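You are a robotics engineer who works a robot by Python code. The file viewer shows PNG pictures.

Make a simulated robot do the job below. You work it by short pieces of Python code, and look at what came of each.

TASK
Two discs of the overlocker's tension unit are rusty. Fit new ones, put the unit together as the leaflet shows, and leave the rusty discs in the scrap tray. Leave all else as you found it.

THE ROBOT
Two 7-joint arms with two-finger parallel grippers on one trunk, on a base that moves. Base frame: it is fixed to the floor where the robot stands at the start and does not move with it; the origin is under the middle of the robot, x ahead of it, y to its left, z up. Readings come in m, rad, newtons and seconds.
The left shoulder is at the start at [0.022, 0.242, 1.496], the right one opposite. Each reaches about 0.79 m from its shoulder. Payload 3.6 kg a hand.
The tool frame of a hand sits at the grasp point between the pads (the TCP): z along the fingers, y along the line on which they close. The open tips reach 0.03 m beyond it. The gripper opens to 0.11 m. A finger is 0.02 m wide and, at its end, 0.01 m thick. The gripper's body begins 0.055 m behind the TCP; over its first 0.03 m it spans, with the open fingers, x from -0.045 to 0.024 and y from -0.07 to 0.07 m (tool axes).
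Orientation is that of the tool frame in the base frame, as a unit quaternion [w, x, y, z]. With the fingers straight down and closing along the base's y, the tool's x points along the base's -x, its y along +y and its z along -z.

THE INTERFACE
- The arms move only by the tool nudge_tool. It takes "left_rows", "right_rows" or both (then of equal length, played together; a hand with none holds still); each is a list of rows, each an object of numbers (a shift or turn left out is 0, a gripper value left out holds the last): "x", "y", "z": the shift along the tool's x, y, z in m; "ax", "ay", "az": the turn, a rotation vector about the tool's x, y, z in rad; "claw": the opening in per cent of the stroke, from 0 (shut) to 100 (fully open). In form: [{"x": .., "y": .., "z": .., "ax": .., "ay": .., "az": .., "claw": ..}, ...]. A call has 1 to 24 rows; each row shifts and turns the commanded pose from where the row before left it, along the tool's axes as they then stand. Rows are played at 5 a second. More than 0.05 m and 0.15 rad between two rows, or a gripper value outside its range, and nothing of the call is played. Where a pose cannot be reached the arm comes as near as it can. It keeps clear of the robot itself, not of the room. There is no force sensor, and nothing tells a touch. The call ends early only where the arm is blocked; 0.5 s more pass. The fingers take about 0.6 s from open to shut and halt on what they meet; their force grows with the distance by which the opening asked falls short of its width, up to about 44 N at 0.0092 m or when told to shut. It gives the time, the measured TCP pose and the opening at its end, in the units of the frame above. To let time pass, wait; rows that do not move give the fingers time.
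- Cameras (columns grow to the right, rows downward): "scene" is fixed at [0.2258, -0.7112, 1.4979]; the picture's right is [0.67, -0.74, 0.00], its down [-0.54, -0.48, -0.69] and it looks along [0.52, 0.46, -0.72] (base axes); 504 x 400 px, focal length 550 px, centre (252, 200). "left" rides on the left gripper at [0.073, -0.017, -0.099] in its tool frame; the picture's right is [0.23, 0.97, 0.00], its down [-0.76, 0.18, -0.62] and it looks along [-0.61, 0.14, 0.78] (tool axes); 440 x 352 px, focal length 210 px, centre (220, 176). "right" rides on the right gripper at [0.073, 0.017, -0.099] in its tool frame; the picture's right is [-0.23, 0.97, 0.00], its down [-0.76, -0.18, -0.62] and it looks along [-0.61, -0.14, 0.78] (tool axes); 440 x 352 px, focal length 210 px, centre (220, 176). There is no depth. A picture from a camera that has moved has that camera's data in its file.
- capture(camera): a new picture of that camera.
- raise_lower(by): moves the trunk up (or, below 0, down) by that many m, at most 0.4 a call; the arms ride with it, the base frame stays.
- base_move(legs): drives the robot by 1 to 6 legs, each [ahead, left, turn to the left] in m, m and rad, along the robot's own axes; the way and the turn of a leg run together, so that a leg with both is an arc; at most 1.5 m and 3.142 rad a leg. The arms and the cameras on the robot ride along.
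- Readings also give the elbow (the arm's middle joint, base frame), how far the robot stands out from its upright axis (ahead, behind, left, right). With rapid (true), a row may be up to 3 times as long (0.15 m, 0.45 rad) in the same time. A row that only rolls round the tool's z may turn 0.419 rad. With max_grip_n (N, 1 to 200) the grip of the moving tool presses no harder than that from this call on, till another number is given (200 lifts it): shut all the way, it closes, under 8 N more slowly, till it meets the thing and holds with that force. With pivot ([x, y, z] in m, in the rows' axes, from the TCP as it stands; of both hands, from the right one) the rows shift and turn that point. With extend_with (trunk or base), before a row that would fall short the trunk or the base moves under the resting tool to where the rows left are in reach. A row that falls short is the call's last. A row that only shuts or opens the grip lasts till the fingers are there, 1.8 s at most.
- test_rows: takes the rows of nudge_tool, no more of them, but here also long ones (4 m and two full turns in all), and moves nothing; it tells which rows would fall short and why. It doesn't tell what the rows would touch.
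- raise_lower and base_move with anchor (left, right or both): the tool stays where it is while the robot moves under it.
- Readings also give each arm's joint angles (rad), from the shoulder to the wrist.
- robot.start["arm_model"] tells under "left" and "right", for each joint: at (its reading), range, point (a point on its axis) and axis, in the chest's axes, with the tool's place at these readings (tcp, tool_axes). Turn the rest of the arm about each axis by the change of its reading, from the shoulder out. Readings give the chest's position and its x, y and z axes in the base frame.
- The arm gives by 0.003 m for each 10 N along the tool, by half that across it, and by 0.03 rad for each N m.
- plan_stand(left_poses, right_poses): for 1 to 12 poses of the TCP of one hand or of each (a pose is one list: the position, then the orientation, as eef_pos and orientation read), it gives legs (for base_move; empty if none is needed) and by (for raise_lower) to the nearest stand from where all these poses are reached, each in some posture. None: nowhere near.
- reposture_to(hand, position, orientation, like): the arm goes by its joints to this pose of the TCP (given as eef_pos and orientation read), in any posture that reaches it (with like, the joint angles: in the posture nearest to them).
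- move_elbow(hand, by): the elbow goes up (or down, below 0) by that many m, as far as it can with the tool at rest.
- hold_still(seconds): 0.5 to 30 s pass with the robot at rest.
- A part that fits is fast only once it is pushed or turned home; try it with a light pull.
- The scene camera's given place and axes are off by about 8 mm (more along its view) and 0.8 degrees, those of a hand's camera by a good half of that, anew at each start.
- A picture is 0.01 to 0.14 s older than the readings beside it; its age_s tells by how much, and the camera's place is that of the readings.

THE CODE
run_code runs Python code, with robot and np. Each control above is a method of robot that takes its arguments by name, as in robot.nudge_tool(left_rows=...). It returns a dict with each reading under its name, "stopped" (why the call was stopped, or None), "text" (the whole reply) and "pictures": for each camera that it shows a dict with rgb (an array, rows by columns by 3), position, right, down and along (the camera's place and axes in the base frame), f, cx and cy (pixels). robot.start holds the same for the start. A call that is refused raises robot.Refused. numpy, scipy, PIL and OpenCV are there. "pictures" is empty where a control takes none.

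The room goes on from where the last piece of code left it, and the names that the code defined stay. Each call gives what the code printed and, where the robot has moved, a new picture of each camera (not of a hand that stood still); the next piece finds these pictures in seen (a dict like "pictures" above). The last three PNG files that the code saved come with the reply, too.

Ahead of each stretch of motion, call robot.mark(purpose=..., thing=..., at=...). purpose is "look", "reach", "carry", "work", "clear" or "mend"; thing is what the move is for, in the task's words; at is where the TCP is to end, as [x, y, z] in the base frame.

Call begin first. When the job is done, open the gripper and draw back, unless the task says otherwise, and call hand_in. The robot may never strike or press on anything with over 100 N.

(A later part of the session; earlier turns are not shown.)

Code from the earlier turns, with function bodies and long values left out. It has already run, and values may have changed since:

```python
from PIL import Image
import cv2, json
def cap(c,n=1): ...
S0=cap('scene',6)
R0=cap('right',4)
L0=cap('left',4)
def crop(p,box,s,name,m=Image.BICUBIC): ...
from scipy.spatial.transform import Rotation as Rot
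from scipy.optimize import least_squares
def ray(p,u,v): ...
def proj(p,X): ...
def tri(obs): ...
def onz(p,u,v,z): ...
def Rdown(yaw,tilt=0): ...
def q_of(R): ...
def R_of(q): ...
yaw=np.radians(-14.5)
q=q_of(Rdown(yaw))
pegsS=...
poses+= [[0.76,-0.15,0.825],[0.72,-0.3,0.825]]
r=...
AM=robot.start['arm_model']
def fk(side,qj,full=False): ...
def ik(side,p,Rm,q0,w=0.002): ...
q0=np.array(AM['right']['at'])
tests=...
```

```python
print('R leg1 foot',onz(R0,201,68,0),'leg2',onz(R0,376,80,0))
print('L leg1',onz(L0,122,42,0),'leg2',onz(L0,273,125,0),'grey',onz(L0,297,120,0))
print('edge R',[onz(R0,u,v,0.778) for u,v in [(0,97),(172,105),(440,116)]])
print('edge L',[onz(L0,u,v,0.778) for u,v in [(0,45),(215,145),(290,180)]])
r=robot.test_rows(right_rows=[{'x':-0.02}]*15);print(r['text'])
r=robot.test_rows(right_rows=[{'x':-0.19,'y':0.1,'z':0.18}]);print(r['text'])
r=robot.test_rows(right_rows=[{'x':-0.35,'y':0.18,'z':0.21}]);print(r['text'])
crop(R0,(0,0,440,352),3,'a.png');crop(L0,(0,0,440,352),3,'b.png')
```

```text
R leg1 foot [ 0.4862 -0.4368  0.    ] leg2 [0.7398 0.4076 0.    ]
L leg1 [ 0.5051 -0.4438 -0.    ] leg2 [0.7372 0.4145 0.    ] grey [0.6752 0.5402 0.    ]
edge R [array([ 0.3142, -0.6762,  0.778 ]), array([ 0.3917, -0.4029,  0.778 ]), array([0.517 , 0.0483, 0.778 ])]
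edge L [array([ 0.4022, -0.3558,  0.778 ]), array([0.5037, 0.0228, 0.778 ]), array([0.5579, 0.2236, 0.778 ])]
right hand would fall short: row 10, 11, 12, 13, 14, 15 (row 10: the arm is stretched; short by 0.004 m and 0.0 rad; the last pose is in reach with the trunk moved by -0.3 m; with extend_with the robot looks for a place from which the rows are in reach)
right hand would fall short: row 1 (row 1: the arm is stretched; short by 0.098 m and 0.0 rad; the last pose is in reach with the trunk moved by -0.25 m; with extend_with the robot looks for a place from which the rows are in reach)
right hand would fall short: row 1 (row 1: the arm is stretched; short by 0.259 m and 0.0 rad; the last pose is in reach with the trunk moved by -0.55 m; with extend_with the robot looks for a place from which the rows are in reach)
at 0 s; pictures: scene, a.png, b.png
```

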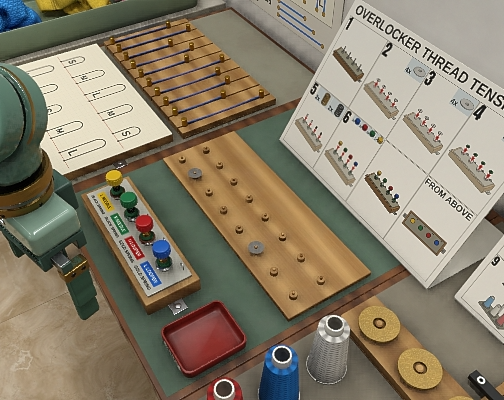

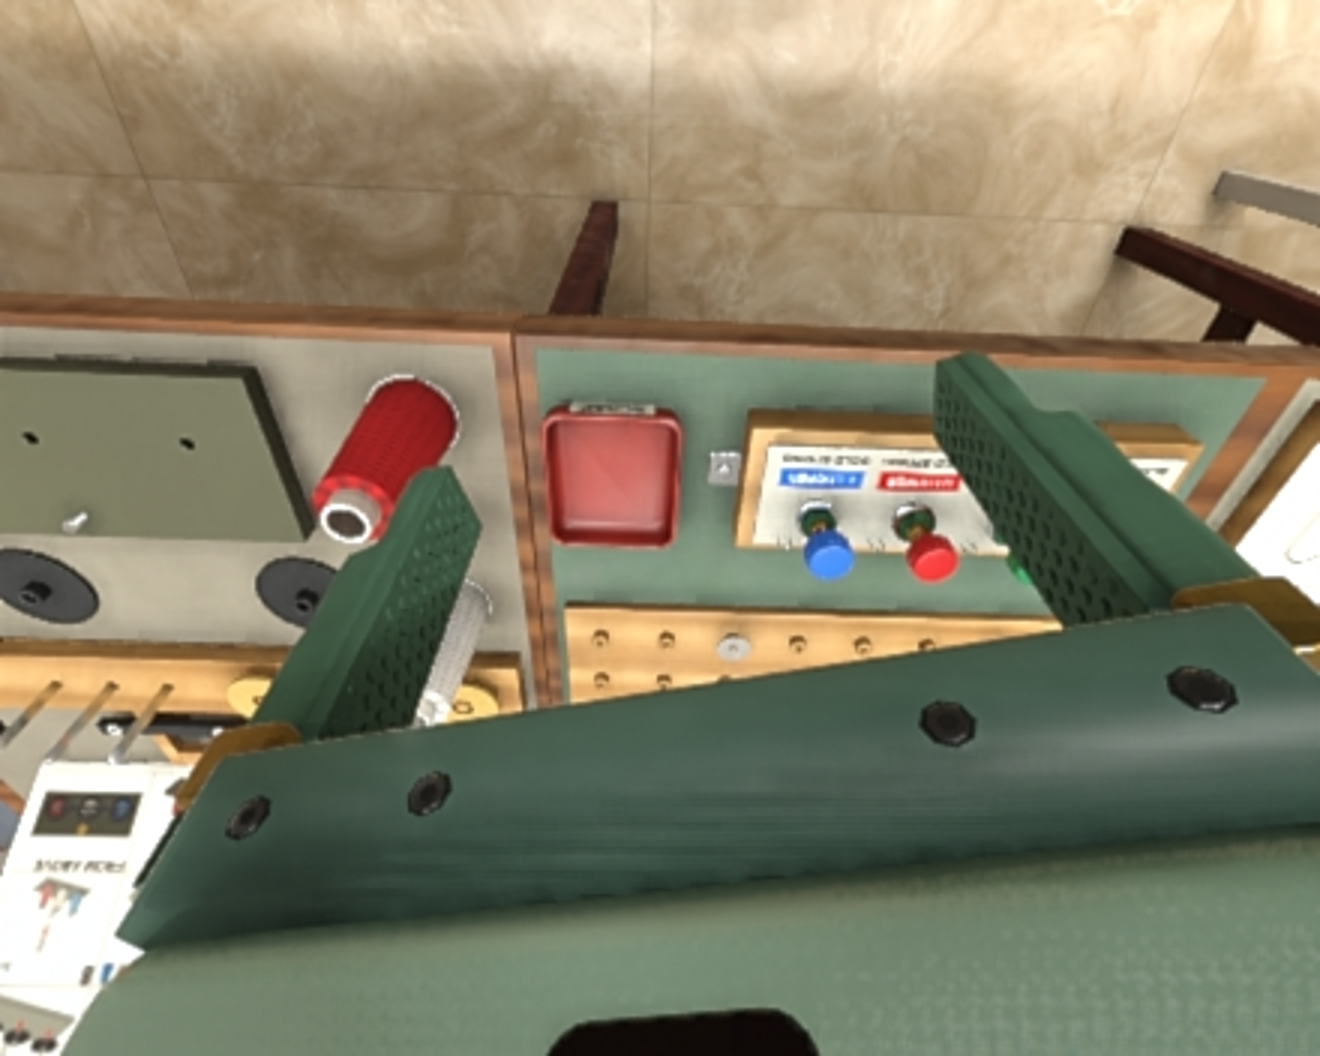

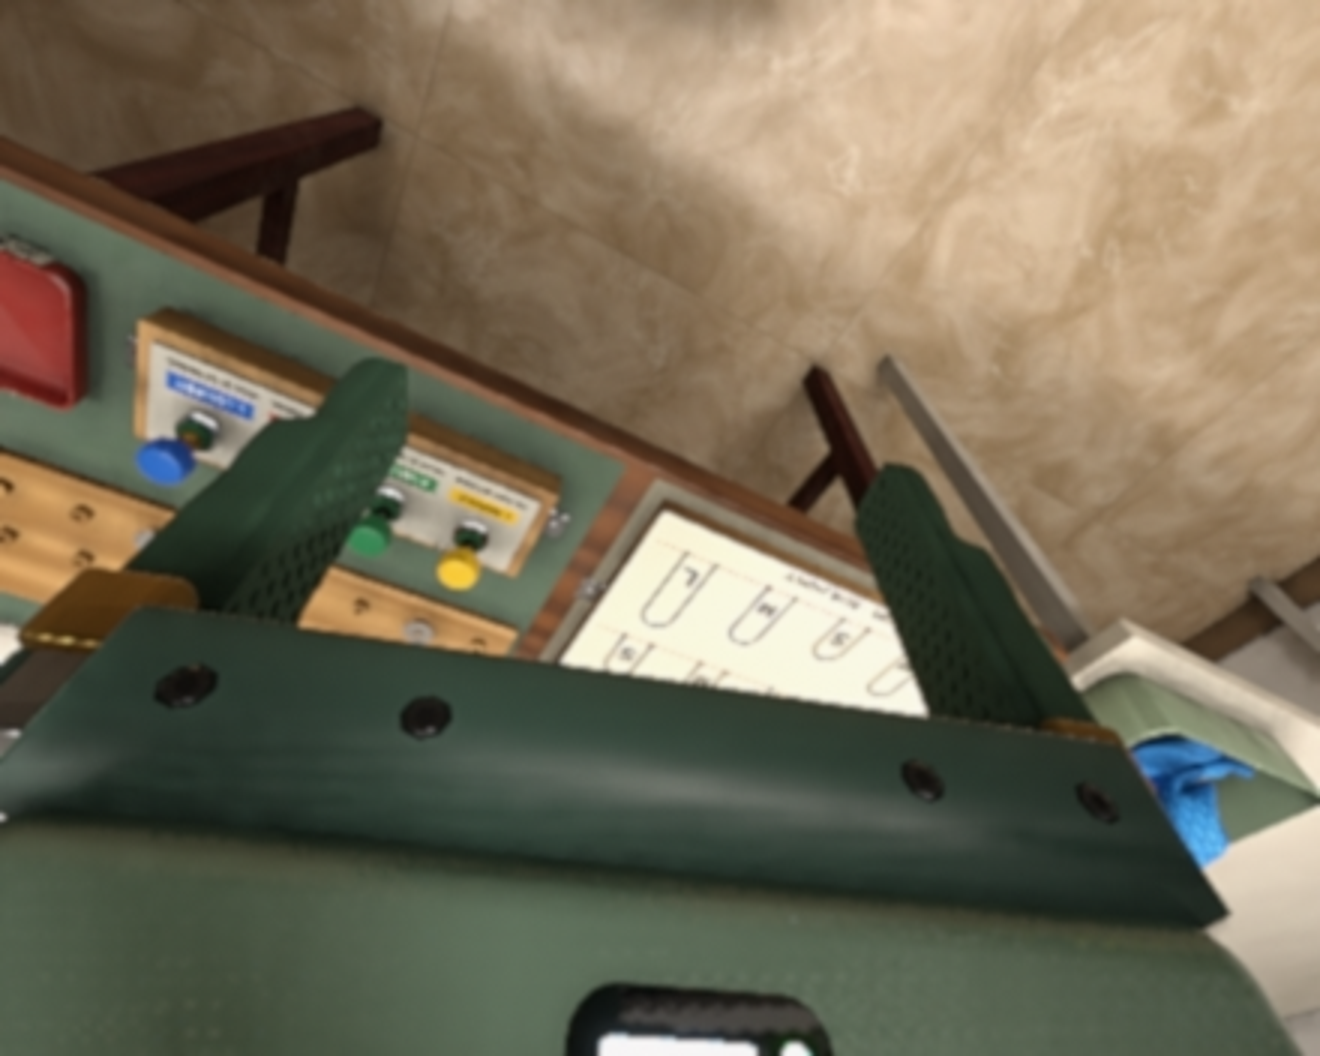

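```python
yaw=np.radians(-15.3)
N=np.array([np.cos(yaw),np.sin(yaw),0]);T=np.array([-np.sin(yaw),np.cos(yaw),0]);Z=np.array([0,0,1.])
def nt(p): p=np.asarray(p);return np.array([p@N,p@T,p[2]])
def W(n,t,z): return n*N+t*T+z*Z
tests=[[0.5385,-0.2055,0.85],[0.5385,-0.2055,0.92],[0.575,-0.087,0.85],[0.575,-0.087,0.92],[0.714,-0.132,0.825],[0.728,-0.08,0.825],[0.714,-0.132,0.9],[0.75,-0.196,0.825],[0.627,-0.435,0.825],[0.49,-0.38,0.82],[0.49,-0.38,0.9]]
for ch in [(0.2,0.2,1.25),(0.2,0.2,1.29),(0.23,0.2,1.29),(0.2,0.15,1.27)]:
    print(ch,W(*ch))
    for p in tests:
        x,e=ik('right',nt(p)-ch,Rdown(0).as_matrix(),q0);print('  ',nt(p).round(3),x.round(2),round(e,4),(fk('right',x,True)[2][3]+ch).round(2))
```

```text
(0.2, 0.2, 1.25) [0.2457 0.1401 1.25  ]
   [ 0.574 -0.056  0.85 ] [ 0.17 -0.05  0.09  1.83  1.97  2.65  1.93] 0.0 [ 0.3  -0.03  0.95]
   [ 0.574 -0.056  0.92 ] [ 0.3  -0.35  0.33  1.95  1.4   2.81  1.4 ] 0.0195 [0.33 0.06 0.98]
   [0.578 0.068 0.85 ] [ 0.17 -0.35 -0.03  1.75  1.81  2.48  2.14] 0.0 [0.3  0.07 0.97]
   [0.578 0.068 0.92 ] [ 0.22 -0.35 -0.08  1.87  1.51  2.81  1.85] 0.0234 [0.31 0.07 0.97]
   [0.724 0.061 0.825] [ 0.7  -0.3   0.22  0.9   2.15  1.92  2.54] 0.0001 [0.44 0.05 1.04]
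   [0.723 0.115 0.825] [ 0.75 -0.35  0.15  0.78  2.2   1.85  2.71] 0.0001 [0.44 0.06 1.05]
   [0.724 0.061 0.9  ] [ 0.72 -0.29  0.12  1.13  1.98  2.31  2.32] 0.0 [0.44 0.05 1.04]
   [0.775 0.009 0.825] [ 1.07 -0.13  0.38  0.23  2.29  1.52  2.74] 0.0023 [ 0.5  -0.01  1.12]
   [ 0.72  -0.254  0.825] [0.87 0.25 0.48 0.58 2.39 1.75 2.13] 0.0002 [ 0.46 -0.13  1.08]
   [ 0.573 -0.237  0.82 ] [0.24 0.17 0.45 1.55 2.32 2.34 1.81] 0.0 [ 0.32 -0.11  0.96]
   [ 0.573 -0.237  0.9  ] [ 0.52 -0.09  0.78  1.73  1.52  2.71  1.09] 0.0001 [ 0.39 -0.03  0.99]
(0.2, 0.2, 1.29) [0.2457 0.1401 1.29  ]
   [ 0.574 -0.056  0.85 ] [ 0.15 -0.17  0.2   1.73  2.07  2.34  2.04] 0.0 [0.3  0.   0.99]
   [ 0.574 -0.056  0.92 ] [ 0.27 -0.35  0.35  1.9   1.55  2.68  1.53] 0.0001 [0.33 0.06 1.01]
   [0.578 0.068 0.85 ] [ 0.14 -0.35  0.    1.65  1.98  2.24  2.31] 0.0 [0.29 0.07 1.  ]
   [0.578 0.068 0.92 ] [ 0.2  -0.35 -0.06  1.82  1.61  2.72  1.94] 0.0001 [0.31 0.07 1.01]
   [0.724 0.061 0.825] [ 0.74 -0.29  0.28  0.71  2.22  1.7   2.67] 0.0001 [0.44 0.04 1.09]
   [0.723 0.115 0.825] [ 0.82 -0.35  0.28  0.52  2.22  1.59  2.84] 0.0002 [0.46 0.06 1.11]
   [0.724 0.061 0.9  ] [ 0.7  -0.3   0.17  1.02  2.08  2.1   2.44] 0.0 [0.43 0.05 1.08]
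   [0.775 0.009 0.825] [ 1.02 -0.12  0.42  0.2   2.3   1.39  2.79] 0.0167 [ 0.5  -0.02  1.15]
   [ 0.72  -0.254  0.825] [0.97 0.31 0.54 0.21 2.44 1.41 2.3 ] 0.0054 [ 0.48 -0.15  1.15]
   [ 0.573 -0.237  0.82 ] [0.26 0.12 0.52 1.43 2.39 2.12 1.88] 0.0 [ 0.32 -0.09  1.  ]
   [ 0.573 -0.237  0.9  ] [0.23 0.29 0.35 1.65 2.31 2.56 1.78] 0.0 [ 0.31 -0.14  1.01]
(0.23, 0.2, 1.29) [0.2746 0.1322 1.29  ]
   [ 0.574 -0.056  0.85 ] [ 0.06 -0.17  0.19  1.84  2.06  2.37  2.01] 0.0 [0.3  0.01 0.98]
   [ 0.574 -0.056  0.92 ] [ 0.18 -0.35  0.32  2.01  1.49  2.78  1.44] 0.0001 [0.33 0.06 1.  ]
   [0.578 0.068 0.85 ] [ 0.04 -0.35 -0.04  1.76  1.96  2.27  2.29] 0.0 [0.29 0.07 1.  ]
   [0.578 0.068 0.92 ] [ 0.1  -0.35 -0.09  1.93  1.53  2.8   1.86] 0.0001 [0.31 0.07 1.  ]
   [0.724 0.061 0.825] [ 0.58 -0.32  0.23  0.97  2.17  1.84  2.56] 0.0001 [0.44 0.05 1.06]
   [0.723 0.115 0.825] [ 0.62 -0.35  0.11  0.86  2.23  1.79  2.73] 0.0001 [0.44 0.06 1.07]
   [0.724 0.061 0.9  ] [ 0.58 -0.32  0.12  1.22  2.01  2.23  2.34] 0.0 [0.44 0.05 1.06]
   [0.775 0.009 0.825] [ 0.86 -0.17  0.35  0.51  2.28  1.59  2.65] 0.0002 [0.5  0.   1.11]
   [ 0.72  -0.254  0.825] [0.73 0.22 0.51 0.69 2.43 1.72 2.12] 0.0001 [ 0.47 -0.12  1.08]
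   [ 0.573 -0.237  0.82 ] [0.16 0.1  0.53 1.55 2.39 2.17 1.85] 0.0 [ 0.33 -0.09  0.99]
   [ 0.573 -0.237  0.9  ] [0.12 0.32 0.36 1.76 2.35 2.6  1.78] 0.0 [ 0.31 -0.15  1.  ]
(0.2, 0.15, 1.27) [0.2325 0.0919 1.27  ]
   [ 0.574 -0.056  0.85 ] [ 0.15 -0.24  0.1   1.78  1.94  2.43  2.05] 0.0 [ 0.29 -0.02  0.97]
   [ 0.574 -0.056  0.92 ] [ 0.23 -0.35  0.16  1.92  1.46  2.81  1.59] 0.0086 [0.31 0.01 0.99]
   [0.578 0.068 0.85 ] [ 0.17 -0.35 -0.16  1.63  1.95  2.34  2.41] 0.0 [0.3  0.02 0.99]
   [0.578 0.068 0.92 ] [ 0.23 -0.35 -0.21  1.77  1.57  2.81  2.03] 0.0067 [0.31 0.02 0.99]
   [0.724 0.061 0.825] [ 0.77 -0.35  0.22  0.68  2.2   1.73  2.75] 0.0001 [0.45 0.01 1.08]
   [0.723 0.115 0.825] [ 0.84 -0.35 -0.02  0.52  2.43  1.66  2.95] 0.0065 [0.46 0.02 1.1 ]
   [0.724 0.061 0.9  ] [ 0.74 -0.35  0.08  0.98  2.08  2.14  2.53] 0.0001 [0.44 0.01 1.07]
   [0.775 0.009 0.825] [ 1.05 -0.2   0.37  0.2   2.28  1.44  2.86] 0.0145 [ 0.5  -0.04  1.14]
   [ 0.72  -0.254  0.825] [0.79 0.14 0.46 0.69 2.37 1.77 2.19] 0.0001 [ 0.46 -0.15  1.07]
   [ 0.573 -0.237  0.82 ] [0.21 0.05 0.41 1.59 2.28 2.27 1.9 ] 0.0 [ 0.31 -0.12  0.97]
   [ 0.573 -0.237  0.9  ] [ 0.33 -0.03  0.51  1.78  1.68  2.81  1.31] 0.0001 [ 0.34 -0.1   0.98]
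at 0 s; pictures: none, as the robot has not moved
```

```python
LOG=[]   # still pictures with readings
def state(r): 
    global ST
    ST={k:v for k,v in r.items() if k not in('pictures',)}
    return ST
state(robot.start)
def snap(name,cam='right',n=4):
    p=cap(cam,n); p['name']=name; p['cam']=cam
    side=cam if cam!='scene' else 'right'
    p['tcp']=np.array(ST[side+'_eef_pos']); p['q']=np.array(ST[side+'_orientation']); p['w']=ST[side+'_gripper_width']
    LOG.append(p); return p
for p,c in((R0,'right'),(L0,'left'),(S0,'scene')):
    side=c if c!='scene' else 'right'
    p.update(name=c+'0',cam=c,tcp=np.array(ST[side+'_eef_pos']),q=np.array(ST[side+'_orientation']),w=ST[side+'_gripper_width']);LOG.append(p)
d=W(0.22,0.228,0); v=Rot.from_euler('z',-yaw/2).apply(d)/np.sinc(yaw/2/np.pi); print(d,v)
robot.mark(purpose='reach',thing='red knob of the tension unit',at=W(0.579,-0.082,1.034).tolist())
r=robot.base_move(legs=[[float(v[0]),float(v[1]),float(yaw)]]); print(r['text']); state(r)
R1=snap('R1'); L1=snap('L1','left')
crop(R1,(0,0,440,352),3,'a.png')
print(nt(ST['right_eef_pos']),nt(ST['left_eef_pos']))
```

```text
[0.2724 0.1619 0.    ] [0.2491 0.1973 0.    ]
t: 3.9
left_eef_pos: [0.6068, 0.0663, 1.0785]
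left_orientation: [-0.001, 0.133, 0.991, 0.0]
left_gripper_width: 0.1102
left_joint angles: [0.541, 0.08, -1.025, 1.573, 1.297, -2.229, 1.852]
left_elbow: [0.52, 0.3431, 1.2346]
right_eef_pos: [0.5352, -0.2329, 1.0333]
right_orientation: [-0.001, 0.133, 0.991, 0.0]
right_gripper_width: 0.11
right_joint angles: [0.101, -0.023, 0.239, 1.71, 2.283, 2.258, 2.082]
right_elbow: [0.2806, -0.094, 1.1868]
trunk travel left (down, up): [-0.609, 0.154]
robot x, y, heading: [0.2718, 0.1615, -0.269]
stands out: [0.419, 0.325, 0.311, 0.38]
chest position: [0.2737, 0.1587, 1.4947]
chest axes: [[0.9645, -0.2638, -0.0075], [0.2639, 0.9646, -0.0006], [0.0074, -0.0014, 1.0]]
[ 0.5777 -0.0834  1.0333] [0.5678 0.2241 1.0785]
at 4 s; pictures: scene, right, left, a.png
```

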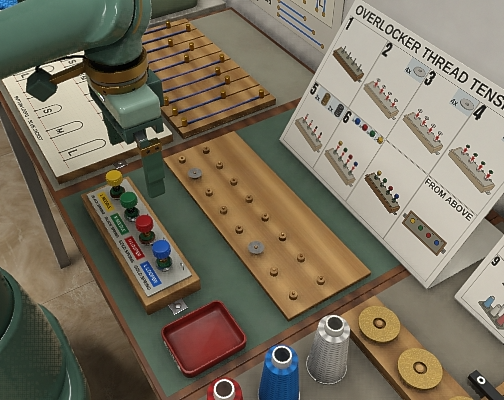

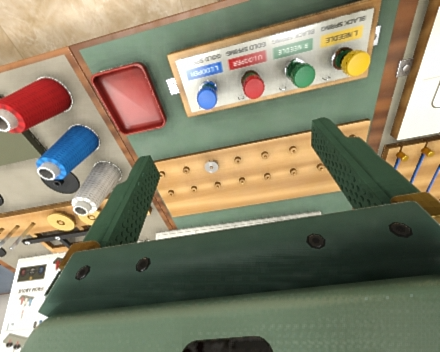

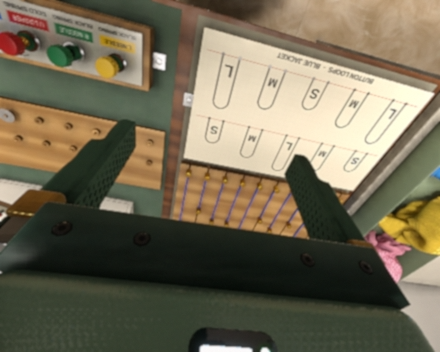

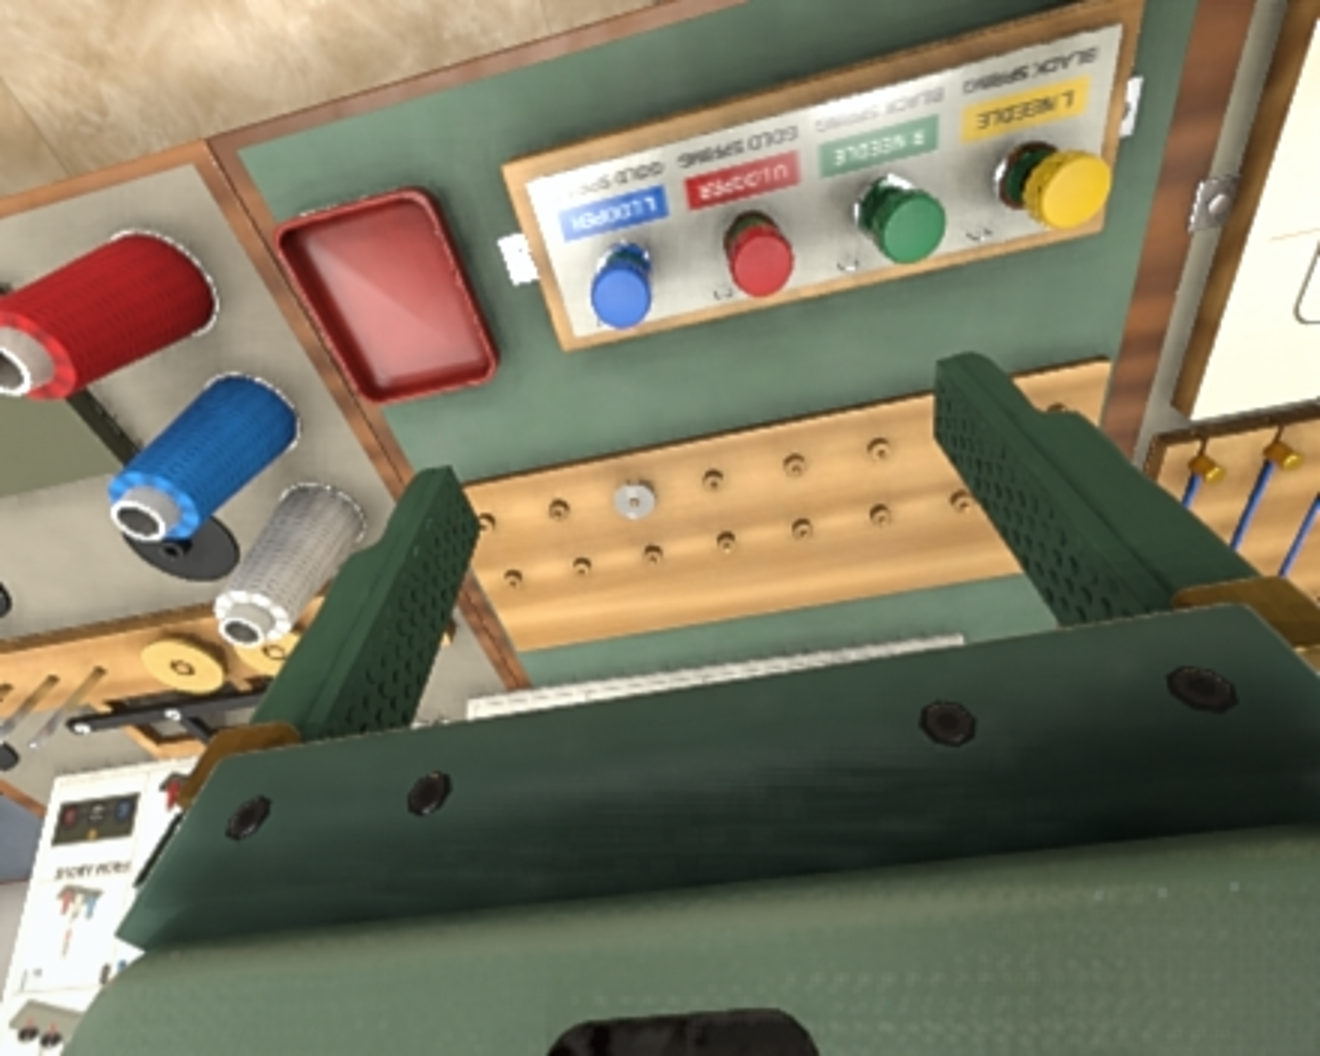

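```python
print(repr(ST['right_eef_pos']),repr(ST['right_orientation']),repr(ST['right_joint angles']),R1['position'].tolist(),R1['along'].tolist())
from scipy.spatial.transform import Slerp
def cur(side='right'): return np.array(ST[side+'_eef_pos'],float),R_of(ST[side+'_orientation'])
def mkrows(p0,R0_,pts):
    rows=[];p,R=p0,R0_
    for (pn,Rn,c) in pts:
        d=R.inv().apply(pn-p);a=(R.inv()*Rn).as_rotvec()
        row=dict(x=float(d[0]),y=float(d[1]),z=float(d[2]),ax=float(a[0]),ay=float(a[1]),az=float(a[2]))
        if c is not None: row['claw']=float(c)
        rows.append(row);p,R=pn,Rn
    return rows
def ease(n):
    s=np.arange(1,n+1)/n; return 0.5-0.5*np.cos(np.pi*s)
def line(p0,Ra,p1,Rb,n,claw=None):
    sl=Slerp([0,1],Rot.concatenate([Ra,Rb]))
    return [(p0+(p1-p0)*s,sl(min(s,1)),claw) for s in ease(n)]
RD=Rdown(yaw)
pl,Rl=cur('left');pr,Rr=cur()
lrows=mkrows(pl,Rl,line(pl,Rl,W(0.50,0.44,1.13),Rl,8))
rrows=mkrows(pr,Rr,line(pr,Rr,W(0.574,-0.056,1.033),RD,8,claw=45))
print(robot.test_rows(left_rows=lrows,right_rows=rrows)['text'])
```

```text
[0.5352, -0.2329, 1.0333] [-0.001, 0.133, 0.991, 0.0] [0.101, -0.023, 0.239, 1.71, 2.283, 2.258, 2.082] [0.4695, -0.1984, 1.1323] [0.5475, -0.296, -0.7827]
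every row is in reach
at 4 s; pictures: scene
```

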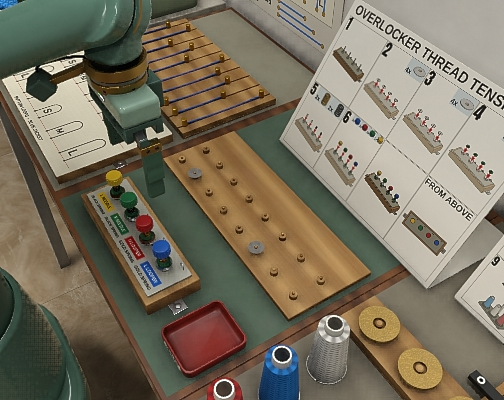

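```python
robot.mark(purpose='reach',thing='red knob of the tension unit',at=W(0.574,-0.056,0.93).tolist())
r=robot.nudge_tool(left_rows=lrows,right_rows=rrows); state(r); print(r['text'])
R2=snap('R2')
r=robot.raise_lower(by=-0.10); state(r); print(r['text'])
R3=snap('R3'); S3=snap('S3','scene')
print(nt(ST['right_eef_pos']),nt(ST['left_eef_pos']))
crop(R2,(0,0,440,352),3,'a.png');crop(R3,(0,0,440,352),3,'b.png')
```

```text
t: 6.0
left_eef_pos: [0.5945, 0.293, 1.1321]
left_orientation: [0.0, 0.133, 0.991, 0.0]
left_gripper_width: 0.1102
left_joint angles: [0.302, 0.78, -0.773, 2.258, 1.597, -2.264, 1.838]
left_elbow: [0.4948, 0.5616, 1.275]
right_eef_pos: [0.5385, -0.2069, 1.034]
right_orientation: [-0.001, 0.133, 0.991, 0.001]
right_gripper_width: 0.0495
right_joint angles: [0.08, -0.073, 0.197, 1.744, 2.234, 2.267, 2.11]
right_elbow: [0.2783, -0.0735, 1.1862]
left joints allow a turn about the tool's z of: [4.887, -1.047]
right joints allow a turn about the tool's z of: [0.0, -5.76]
trunk travel left (down, up): [-0.609, 0.154]
robot x, y, heading: [0.2715, 0.1614, -0.269]
stands out: [0.414, 0.325, 0.522, 0.339]
chest position: [0.2719, 0.1578, 1.4956]
chest axes: [[0.9646, -0.2636, -0.0064], [0.2636, 0.9646, -0.0001], [0.0062, -0.0016, 1.0]]
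t: 7.7
left_eef_pos: [0.5958, 0.2923, 1.0312]
left_orientation: [-0.001, 0.133, 0.991, 0.0]
left_gripper_width: 0.1102
left_joint angles: [0.686, 0.944, -1.225, 2.269, 1.531, -1.906, 1.848]
left_elbow: [0.5508, 0.5767, 1.2387]
right_eef_pos: [0.5376, -0.2074, 0.9331]
right_orientation: [-0.001, 0.133, 0.991, 0.0]
right_gripper_width: 0.0495
right_joint angles: [0.079, -0.066, 0.194, 1.763, 2.244, 2.267, 2.114]
right_elbow: [0.2804, -0.0792, 1.0868]
trunk travel left (down, up): [-0.509, 0.254]
robot x, y, heading: [0.2715, 0.1614, -0.269]
stands out: [0.414, 0.325, 0.548, 0.34]
chest position: [0.2777, 0.1569, 1.396]
chest axes: [[0.9643, -0.2635, -0.0249], [0.2636, 0.9646, 0.0], [0.024, -0.0065, 0.9997]]
[ 0.5733 -0.0582  0.9331] [0.4976 0.4392 1.0312]
at 8 s; pictures: scene, right, left, a.png, b.png
```

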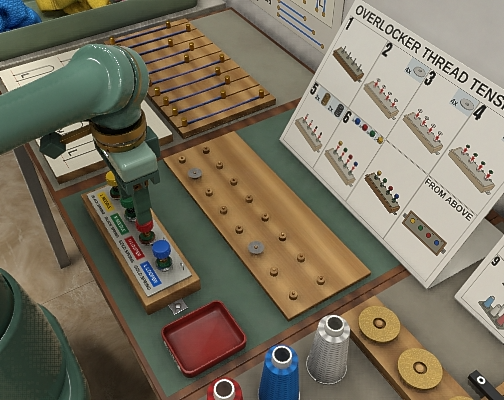

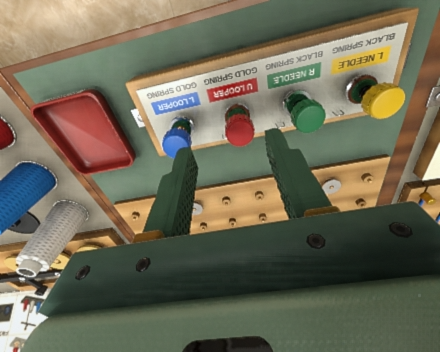

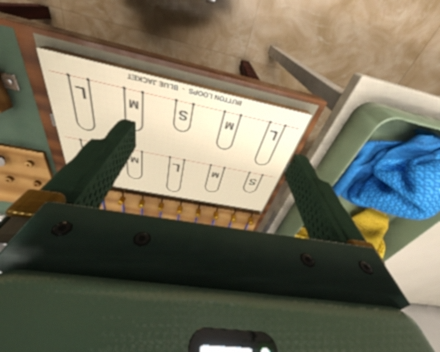

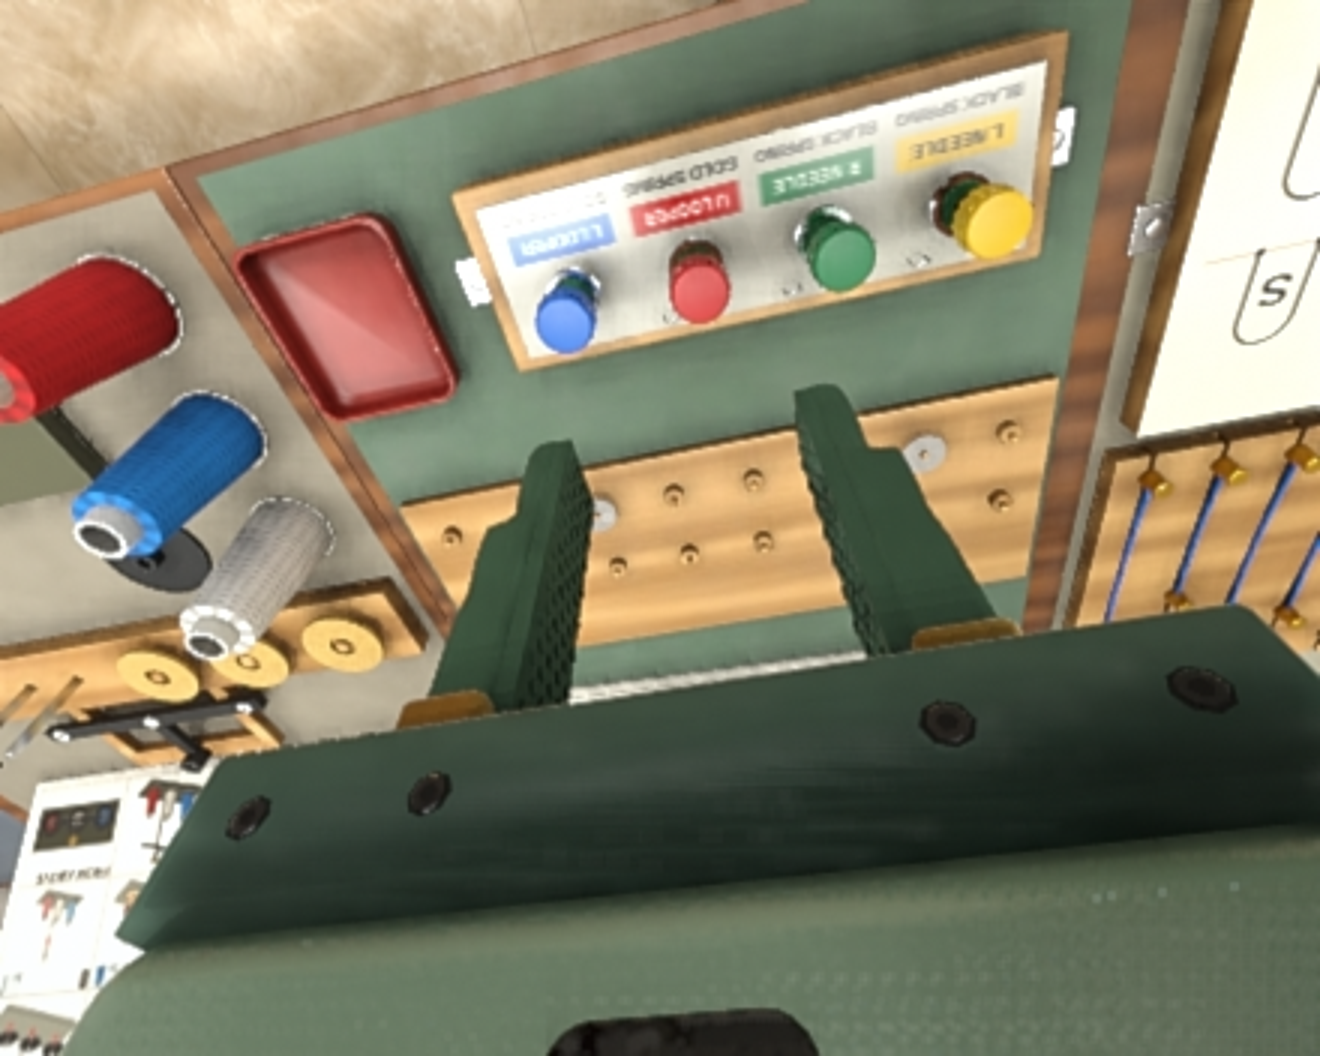

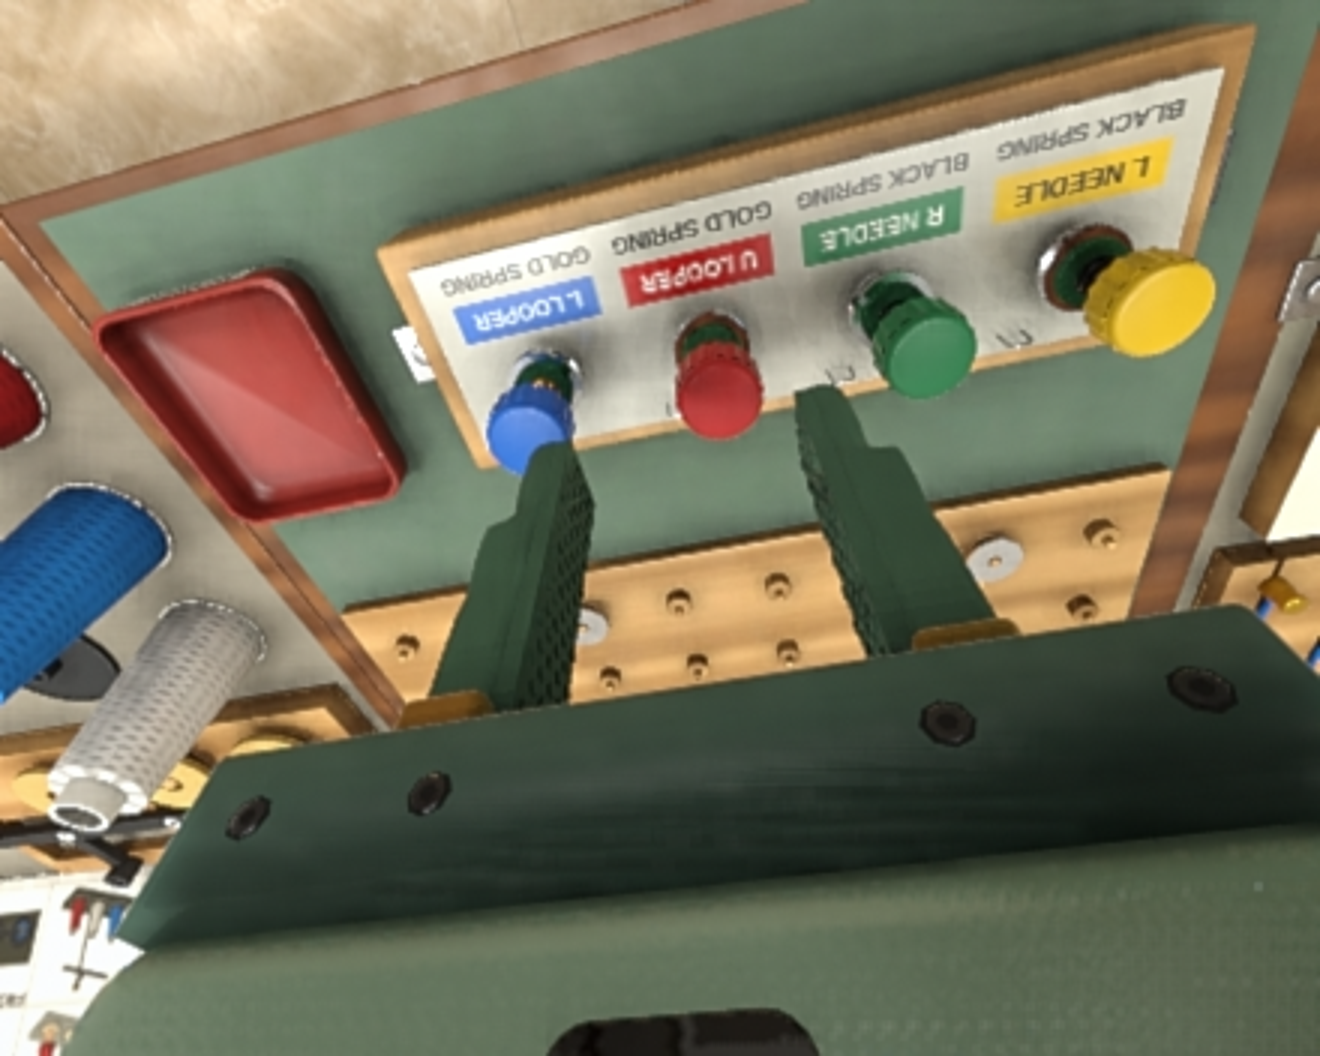

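```python
def Rc_of(p):
    M=np.stack([p['right'],p['down'],p['along']],1);U,_,V=np.linalg.svd(M);return U@V
for p in (R0,R1,R2,R3):
    Rt=R_of(p['q']).as_matrix()
    print(p['name'],Rt.T@(p['position']-p['tcp']),(Rt.T@Rc_of(p)).T.ravel())
# gripper mask
def gmask(p):
    m=np.full((352,440),255,np.uint8)
    cv2.fillPoly(m,[np.int32([[35,315],[70,248],[412,196],[440,210],[440,352],[0,352]])],0)
    if p['w']>0.1:
        cv2.fillPoly(m,[np.int32([[58,270],[66,243],[80,238],[112,183],[140,152],[153,152],[164,175],[140,245]])],0)
        cv2.fillPoly(m,[np.int32([[308,117],[328,114],[362,135],[415,188],[440,195],[440,220],[350,215],[308,150]])],0)
    else:
        cv2.fillPoly(m,[np.int32([[128,245],[138,228],[158,172],[176,144],[193,144],[201,168],[193,240]])],0)
        cv2.fillPoly(m,[np.int32([[262,128],[281,125],[303,147],[343,208],[288,222],[263,150]])],0)
    return m
sift=cv2.SIFT_create(contrastThreshold=0.015)
def feats(p):
    g=cv2.cvtColor(cv2.resize(p['rgb'],None,fx=3,fy=3,interpolation=cv2.INTER_CUBIC),cv2.COLOR_RGB2GRAY)
    m=cv2.resize(cv2.erode(gmask(p),np.ones((5,5))),None,fx=3,fy=3,interpolation=cv2.INTER_NEAREST)
    k,d=sift.detectAndCompute(g,m)
    return (np.array([x.pt for x in k])+0.25)/3,d
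Fs=[feats(p) for p in (R0,R1,R2,R3)];IM=[R0,R1,R2,R3]
bf=cv2.BFMatcher()
M={}
for i in range(4):
  for j in range(i+1,4):
    ms=[a for a,b in bf.knnMatch(Fs[i][1],Fs[j][1],k=2) if a.distance<0.7*b.distance]
    good=[]
    for a in ms:
        X,res=tri([(IM[i],Fs[i][0][a.queryIdx]),(IM[j],Fs[j][0][a.trainIdx])])
        if np.abs(res).max()<3 and -0.2<X[2]<0.95: good.append((a.queryIdx,a.trainIdx))
    M[i,j]=good;print(i,j,len(ms),len(good))
crop(R3,(150,85,410,165),5,'a.png')
crop(R3,(130,120,350,250),6,'b.png')
crop(R1,(60,110,440,260),4,'c.png')
```

```text
right0 [ 0.0735  0.0161 -0.0989] [-0.2274  0.9738  0.0004 -0.7616 -0.1776 -0.6232 -0.6068 -0.1421  0.782 ]
R1 [ 0.0727  0.0159 -0.0989] [-0.227   0.9739 -0.0009 -0.761  -0.1779 -0.6239 -0.6077 -0.1409  0.7815]
R2 [ 0.0747  0.0163 -0.1   ] [-0.2274  0.9738 -0.0002 -0.7611 -0.1778 -0.6238 -0.6075 -0.1417  0.7816]
R3 [ 0.0733  0.0162 -0.0987] [-0.228   0.9737 -0.0024 -0.7599 -0.1795 -0.6247 -0.6087 -0.1406  0.7809]
0 1 76 63
0 2 66 51
0 3 26 9
1 2 344 299
1 3 111 73
2 3 198 159
at 8 s; pictures: a.png, b.png, c.png
```

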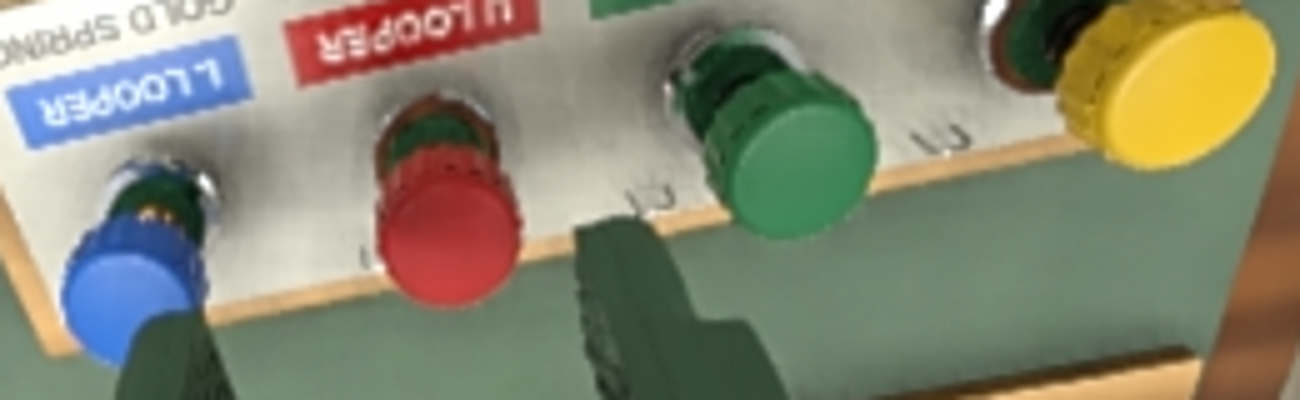

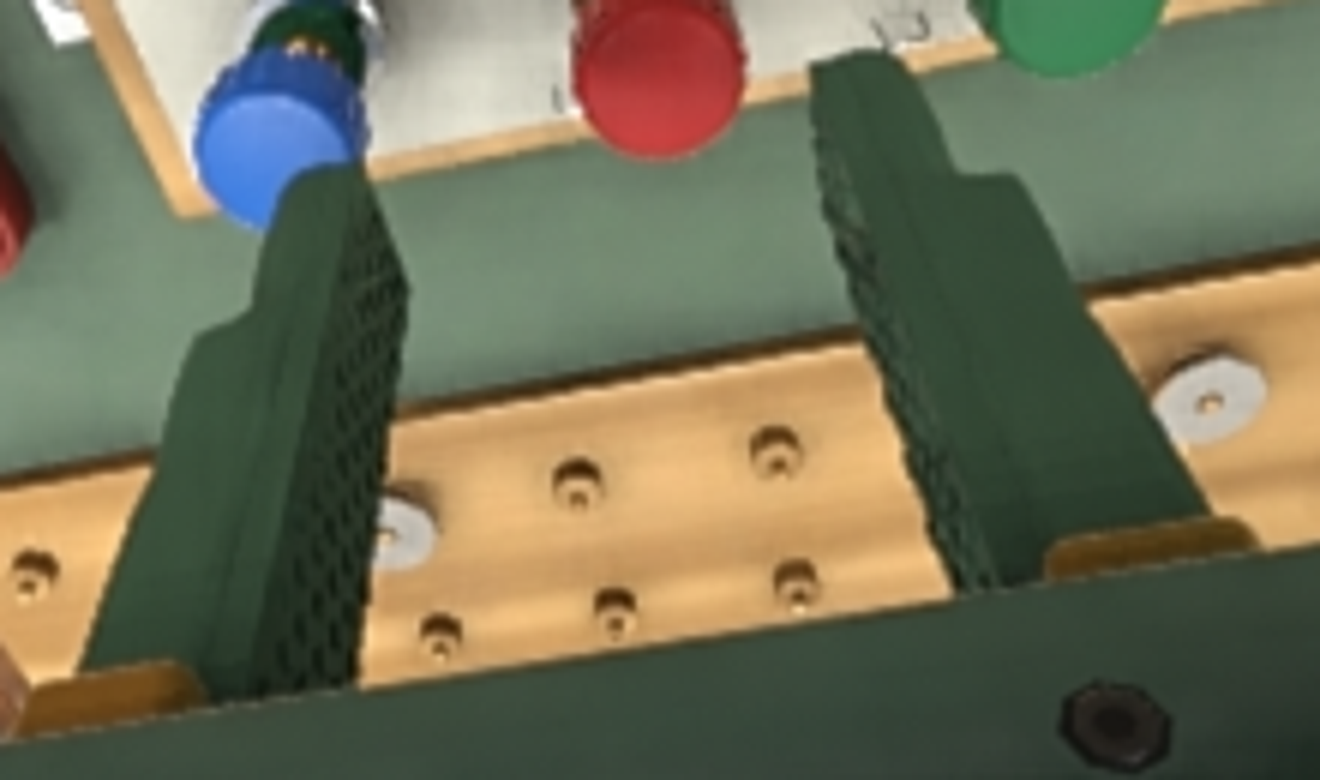

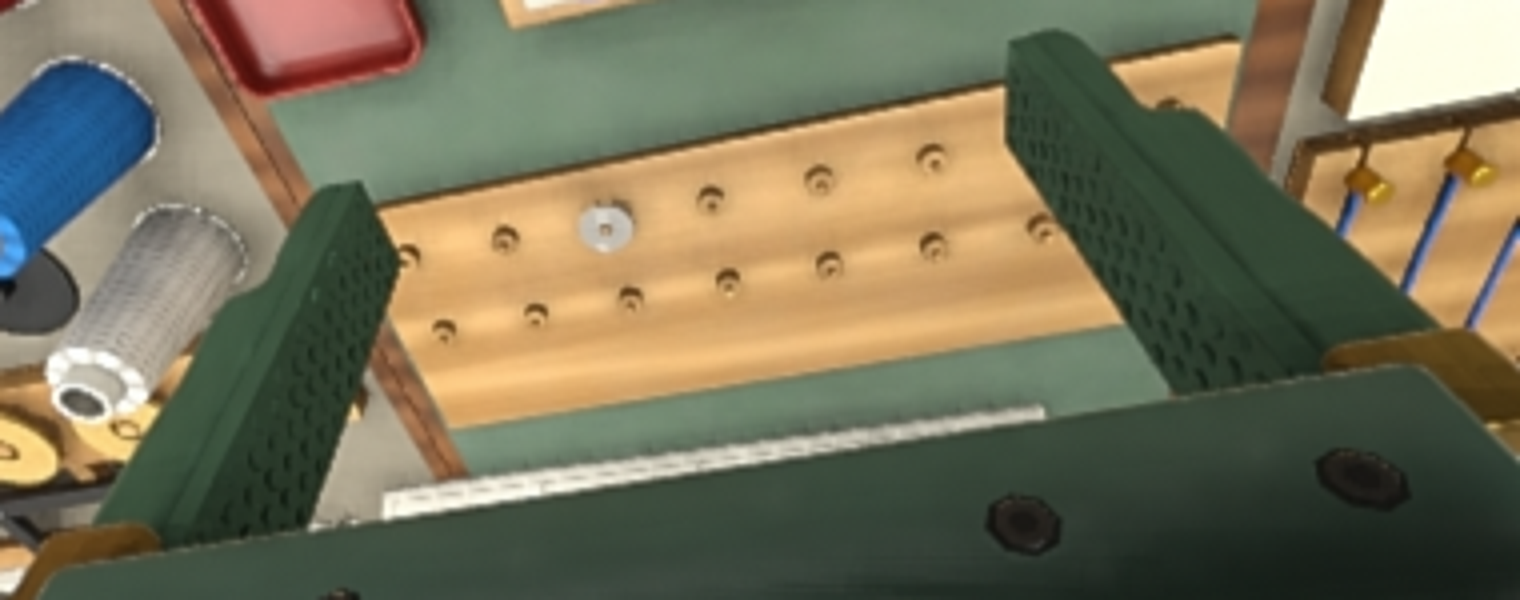

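```python
r=robot.capture(camera='right'); print(r['text']); print(r['pictures']['right']['position'])
# tracks
import itertools
par={}
def find(a):
    while par.setdefault(a,a)!=a: a=par[a]
    return a
key=lambda i,k:(i,)+tuple(np.round(Fs[i][0][k],2))
for (i,j),g in M.items():
    for a,b in g: par[find(key(i,a))]=find(key(j,b))
tr={}
for k in list(par): tr.setdefault(find(k),[]).append(k)
tracks=[t for t in tr.values() if len({k[0] for k in t})==len(t) and (len(t)>=3 or {k[0] for k in t}!={1,2})]
print(len(tracks))
C0=np.array([0.0733,0.0162,-0.0989])
U,_,V=np.linalg.svd(np.array([[-0.2274,0.9738,0],[-0.7613,-0.1778,-0.6235],[-0.6072,-0.1418,0.7818]]).T);RC0=U@V
def toolpose(p):
    Rt=Rc_of(p)@RC0.T; return p['position']-Rt@C0,Rt
FO=[(0.0495,+1,-1,189.7,147.2),(0.0495,-1,-1,198.5,168.3),(0.0495,+1,+1,264.7,131.0),(0.11,1,-1,150,155.25),(0.11,-1,-1,160.25,175.5),(0.11,1,1,312,120.5),(0.11,-1,1,311.25,145.5)]
def pj(C,Rc,X,k1=0,f=210.5):
    d=(X-C)@Rc;xy=d[...,:2]/d[...,2:];xy=xy*(1+k1*(xy**2).sum(-1,keepdims=True));return xy*f+[220,176]
oi=np.array([k[0] for t in tracks for k in t]);op=np.array([n for n,t in enumerate(tracks) for k in t]);ouv=np.array([k[1:] for t in tracks for k in t])
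X0=np.array([tri([(IM[k[0]],np.array(k[1:])) for k in t])[0] for t in tracks])
TP=[toolpose(p) for p in IM]
def res(x,wf=1,wk=1e3):
    C=C0+x[:3];Rc=RC0@Rot.from_rotvec(x[3:6]).as_matrix();hx,k1,dw=x[6:9];dp=x[9:33].reshape(4,6);X=x[33:].reshape(-1,3)
    out=np.zeros((len(oi),2))
    for i in range(4):
        t,Rt=TP[i];Rt=Rot.from_rotvec(dp[i,3:]).as_matrix()@Rt;t=t+dp[i,:3];m=oi==i
        out[m]=pj(t+Rt@C,Rt@Rc,X[op[m]],k1)-ouv[m]
    fo=[(pj(C,Rc,np.array([sx*hx,sy*(w+dw)/2,0.03]),k1)-[u,v])/0.4*wf for w,sx,sy,u,v in FO]
    return np.r_[out.ravel()/0.25,np.ravel(fo),x[:3]/0.004,x[3:6]/0.008,k1*wk,dw/0.001,(dp[:,:3]/0.0003).ravel(),(dp[:,3:]/0.001).ravel()]
from scipy.sparse import lil_matrix
x0=np.r_[np.zeros(6),0.008,0,0,np.zeros(24),X0.ravel()]
Sp=lil_matrix((len(res(x0)),len(x0)),dtype=int);Sp[:,:33]=1
for n,k in enumerate(op): Sp[2*n:2*n+2,33+3*k:36+3*k]=1
from scipy.optimize._numdiff import approx_derivative,group_columns
def gn(fun,x,Sp,nrob,it=15):
    grp=group_columns(Sp)
    for _ in range(it):
        r_=fun(x);J=approx_derivative(fun,x,sparsity=(Sp,grp),abs_step=1e-6,method='2-point').toarray()
        w=np.ones(len(r_));w[:nrob]=1/(1+(r_[:nrob]/1.5)**2)
        A=J.T@(J*w[:,None]);x=x-np.linalg.solve(A+1e-6*np.eye(len(x)),J.T@(w*r_))
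    return x,np.sqrt(np.diag(np.linalg.inv(A)))
for wf,wk in((1e-3,1e4),(1,10),(1,1e4)):
    x,sd=gn(lambda x:res(x,wf,wk),x0,Sp,2*len(oi))
    rr=res(x,wf,wk);print(wf,wk,x[:9]*1000,'\n sd',sd[:9]*1000,np.median(np.abs(rr[:2*len(oi)]))*.25,'\n',rr[2*len(oi):2*len(oi)+14]*.4/wf);print(x[9:33].reshape(4,6)*1000)
```

```text
taken
[ 0.4714 -0.1725  1.0319]
249
0.001 10000.0 [ 3.3311 -1.9577  0.107   8.9946 -5.9848  5.3907  9.3466 -0.0096  0.0001] 
 sd [  3.2384   3.0699   3.9986   2.6449   3.2461   3.9818 119.2767   0.0999   1.    ] 0.05970704296712981 
 [-0.9812 -0.7669 -1.7389 -0.7869 -5.3434  0.2066 -1.1382 -0.2254 -0.8263 -0.5566 -5.7741  0.6036 -5.2973  0.2835]
[[ 0.029  -0.0751 -0.1356  0.6942  0.4375  0.0076]
 [-0.2476 -0.2095  0.4896 -0.2518  0.0334 -0.6479]
 [ 0.1743  0.2558 -0.4492 -0.0822 -0.595  -0.2183]
 [ 0.0443  0.0287  0.0952 -0.3972  0.4325  0.7459]]
1 10 [ 2.8965 -4.5323  1.9905  9.1088 -4.065   5.5838  9.3219 -5.4603  1.6262] 
 sd [0.5487 0.4089 0.7866 2.47   2.2872 1.7958 0.1347 1.9948 0.5291] 0.060044197471803784 
 [ 0.5162 -0.3845 -0.2933 -0.2161 -0.2897 -0.1162 -0.2201  0.2697  0.0991  0.1003  0.0693  0.1767  0.0774  0.1514]
[[-0.0035 -0.0259 -0.0934  0.6587  0.5753 -0.122 ]
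 [-0.2711 -0.2525  0.4506 -0.4728 -0.0863 -0.7325]
 [ 0.166   0.1859 -0.4633 -0.1199 -0.6544 -0.1862]
 [ 0.1086  0.0926  0.1061 -0.1381  0.4627  1.0685]]
1 10000.0 [ 2.9154 -4.3271  1.7885  9.5374 -5.1895  5.1511  9.3249 -0.01    1.6709] 
 sd [0.5491 0.4025 0.7844 2.4667 2.2498 1.787  0.1347 0.0999 0.5293] 0.05913075316625083 
 [ 0.493  -0.3691 -0.3128 -0.2136 -0.3323 -0.0928 -0.2018  0.2528  0.1233  0.0785  0.0886  0.1627  0.0953  0.1662]
[[-0.0373 -0.0376 -0.145   0.6971  0.5348  0.0391]
 [-0.2046 -0.2301  0.4492 -0.252   0.0136 -0.5995]
 [ 0.1976  0.2117 -0.4794 -0.1043 -0.6209 -0.1876]
 [ 0.0443  0.0561  0.1753 -0.4311  0.4007  0.7728]]
at 8 s; pictures: none, as the robot has not moved
```

```python
CAL=dict(C=C0+x[:3],Rc=RC0@Rot.from_rotvec(x[3:6]).as_matrix())
DP={p['name']:x[9:33].reshape(4,6)[i] for i,p in enumerate(IM)}
XB=x[33:].reshape(-1,3)
B=np.stack([N,T,Z],0)   # world -> ntz
def tp(p):
    t,Rt=toolpose(p);d=DP.get(p['name'],np.zeros(6))
    return B@(t+d[:3]),B@Rot.from_rotvec(d[3:]).as_matrix()@Rt
def cam(p):
    t,Rt=tp(p);Rc=Rt@CAL['Rc']
    return dict(position=t+Rt@CAL['C'],right=Rc[:,0],down=Rc[:,1],along=Rc[:,2],f=210.5,cx=220.,cy=176.,rgb=p['rgb'])
def circ(c,r,n=72,a0=0,a1=360):
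    a=np.radians(np.linspace(a0,a1,n));return np.asarray(c)+r*np.stack([np.cos(a),np.sin(a),0*a],1)
def view(c,X,half=30,s=12,curves=(),gam=1.0,grid=False):
    u,v=np.round(proj(c,X)).astype(int) if len(X)==3 else X
    hx,hy=(half,half) if np.isscalar(half) else half
    im=Image.fromarray(c['rgb']).crop((u-hx,v-hy,u+hx,v+hy)).resize((2*hx*s,2*hy*s),Image.BICUBIC)
    a=(255*(np.array(im)/255.)**gam).astype(np.uint8)
    for cv_ in curves:
        uv=(proj(c,cv_)-[u-hx,v-hy])*s-0.5
        for w_ in uv: cv2.circle(a,(int(round(w_[0])),int(round(w_[1]))),1,(255,255,0) if not grid else (0,255,255),-1)
    cv2.putText(a,f'{u-hx},{v-hy} x{s}',(4,14),0,0.5,(255,0,255),1)
    return a
def save(name,*ims):
    h=max(i.shape[0] for i in ims);Image.fromarray(np.hstack([np.pad(i,((0,h-i.shape[0]),(0,4),(0,0))) for i in ims])).save(name)
c0,c1,c2,c3=[cam(p) for p in IM]
Xn=XB@B.T
m=(Xn[:,0]>0.52)&(Xn[:,0]<0.565)&(Xn[:,1]>-0.14)&(Xn[:,1]<0.09);print(np.percentile(Xn[m,2],[10,25,50,75,90]),m.sum())
m=(Xn[:,0]>0.69)&(Xn[:,0]<0.80)&(Xn[:,1]>-0.27)&(Xn[:,1]<0.13);print(Xn[m])
print('red',tri([(c0,(311.8,188.5)),(c1,(761/3,262/3)),(c2,(700/3,289/3)),(c3,(150+447/5,85+240/5))]))
print('yel',tri([(c1,(1073/3,188/3)),(c2,(1000/3,222/3)),(c3,(150+1188/5,85+88/5))]))
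print('grn',tri([(c1,(912/3,228/3)),(c2,(842/3,258/3)),(c3,(150+803/5,85+170/5))]))
save('a.png',view(c3,(239,125),25,12),view(c3,(376,96),34,9,gam=.7))
```

```text
[0.8063 0.8092 0.8104 0.8117 0.8151] 35
[[ 0.7194 -0.0851  0.7738]
 [ 0.7305 -0.0918  0.7957]
 [ 0.7136 -0.0498  0.7848]
 [ 0.7773 -0.0326  0.7931]
 [ 0.7307 -0.2508  0.7975]
 [ 0.7258 -0.2466  0.7895]
 [ 0.7137 -0.1137  0.7832]
 [ 0.7217 -0.0951  0.789 ]
 [ 0.7247 -0.0865  0.7871]
 [ 0.7343  0.1182  0.7984]
 [ 0.72    0.126   0.7844]]
red (array([ 0.583 , -0.0493,  0.8609]), [array([ 0.5, -0.4]), array([0. , 0.3]), array([-0.5,  0.7]), array([-0. , -0.3])])
yel (array([0.5841, 0.0707, 0.8615]), [array([0.6, 0.4]), array([-0.7, -0.1]), array([ 0.1, -0.5])])
grn (array([0.5822, 0.0093, 0.8657]), [array([ 0.2, -0.2]), array([0.1, 0.1]), array([-0.4,  0.2])])
at 8 s; pictures: a.png
```

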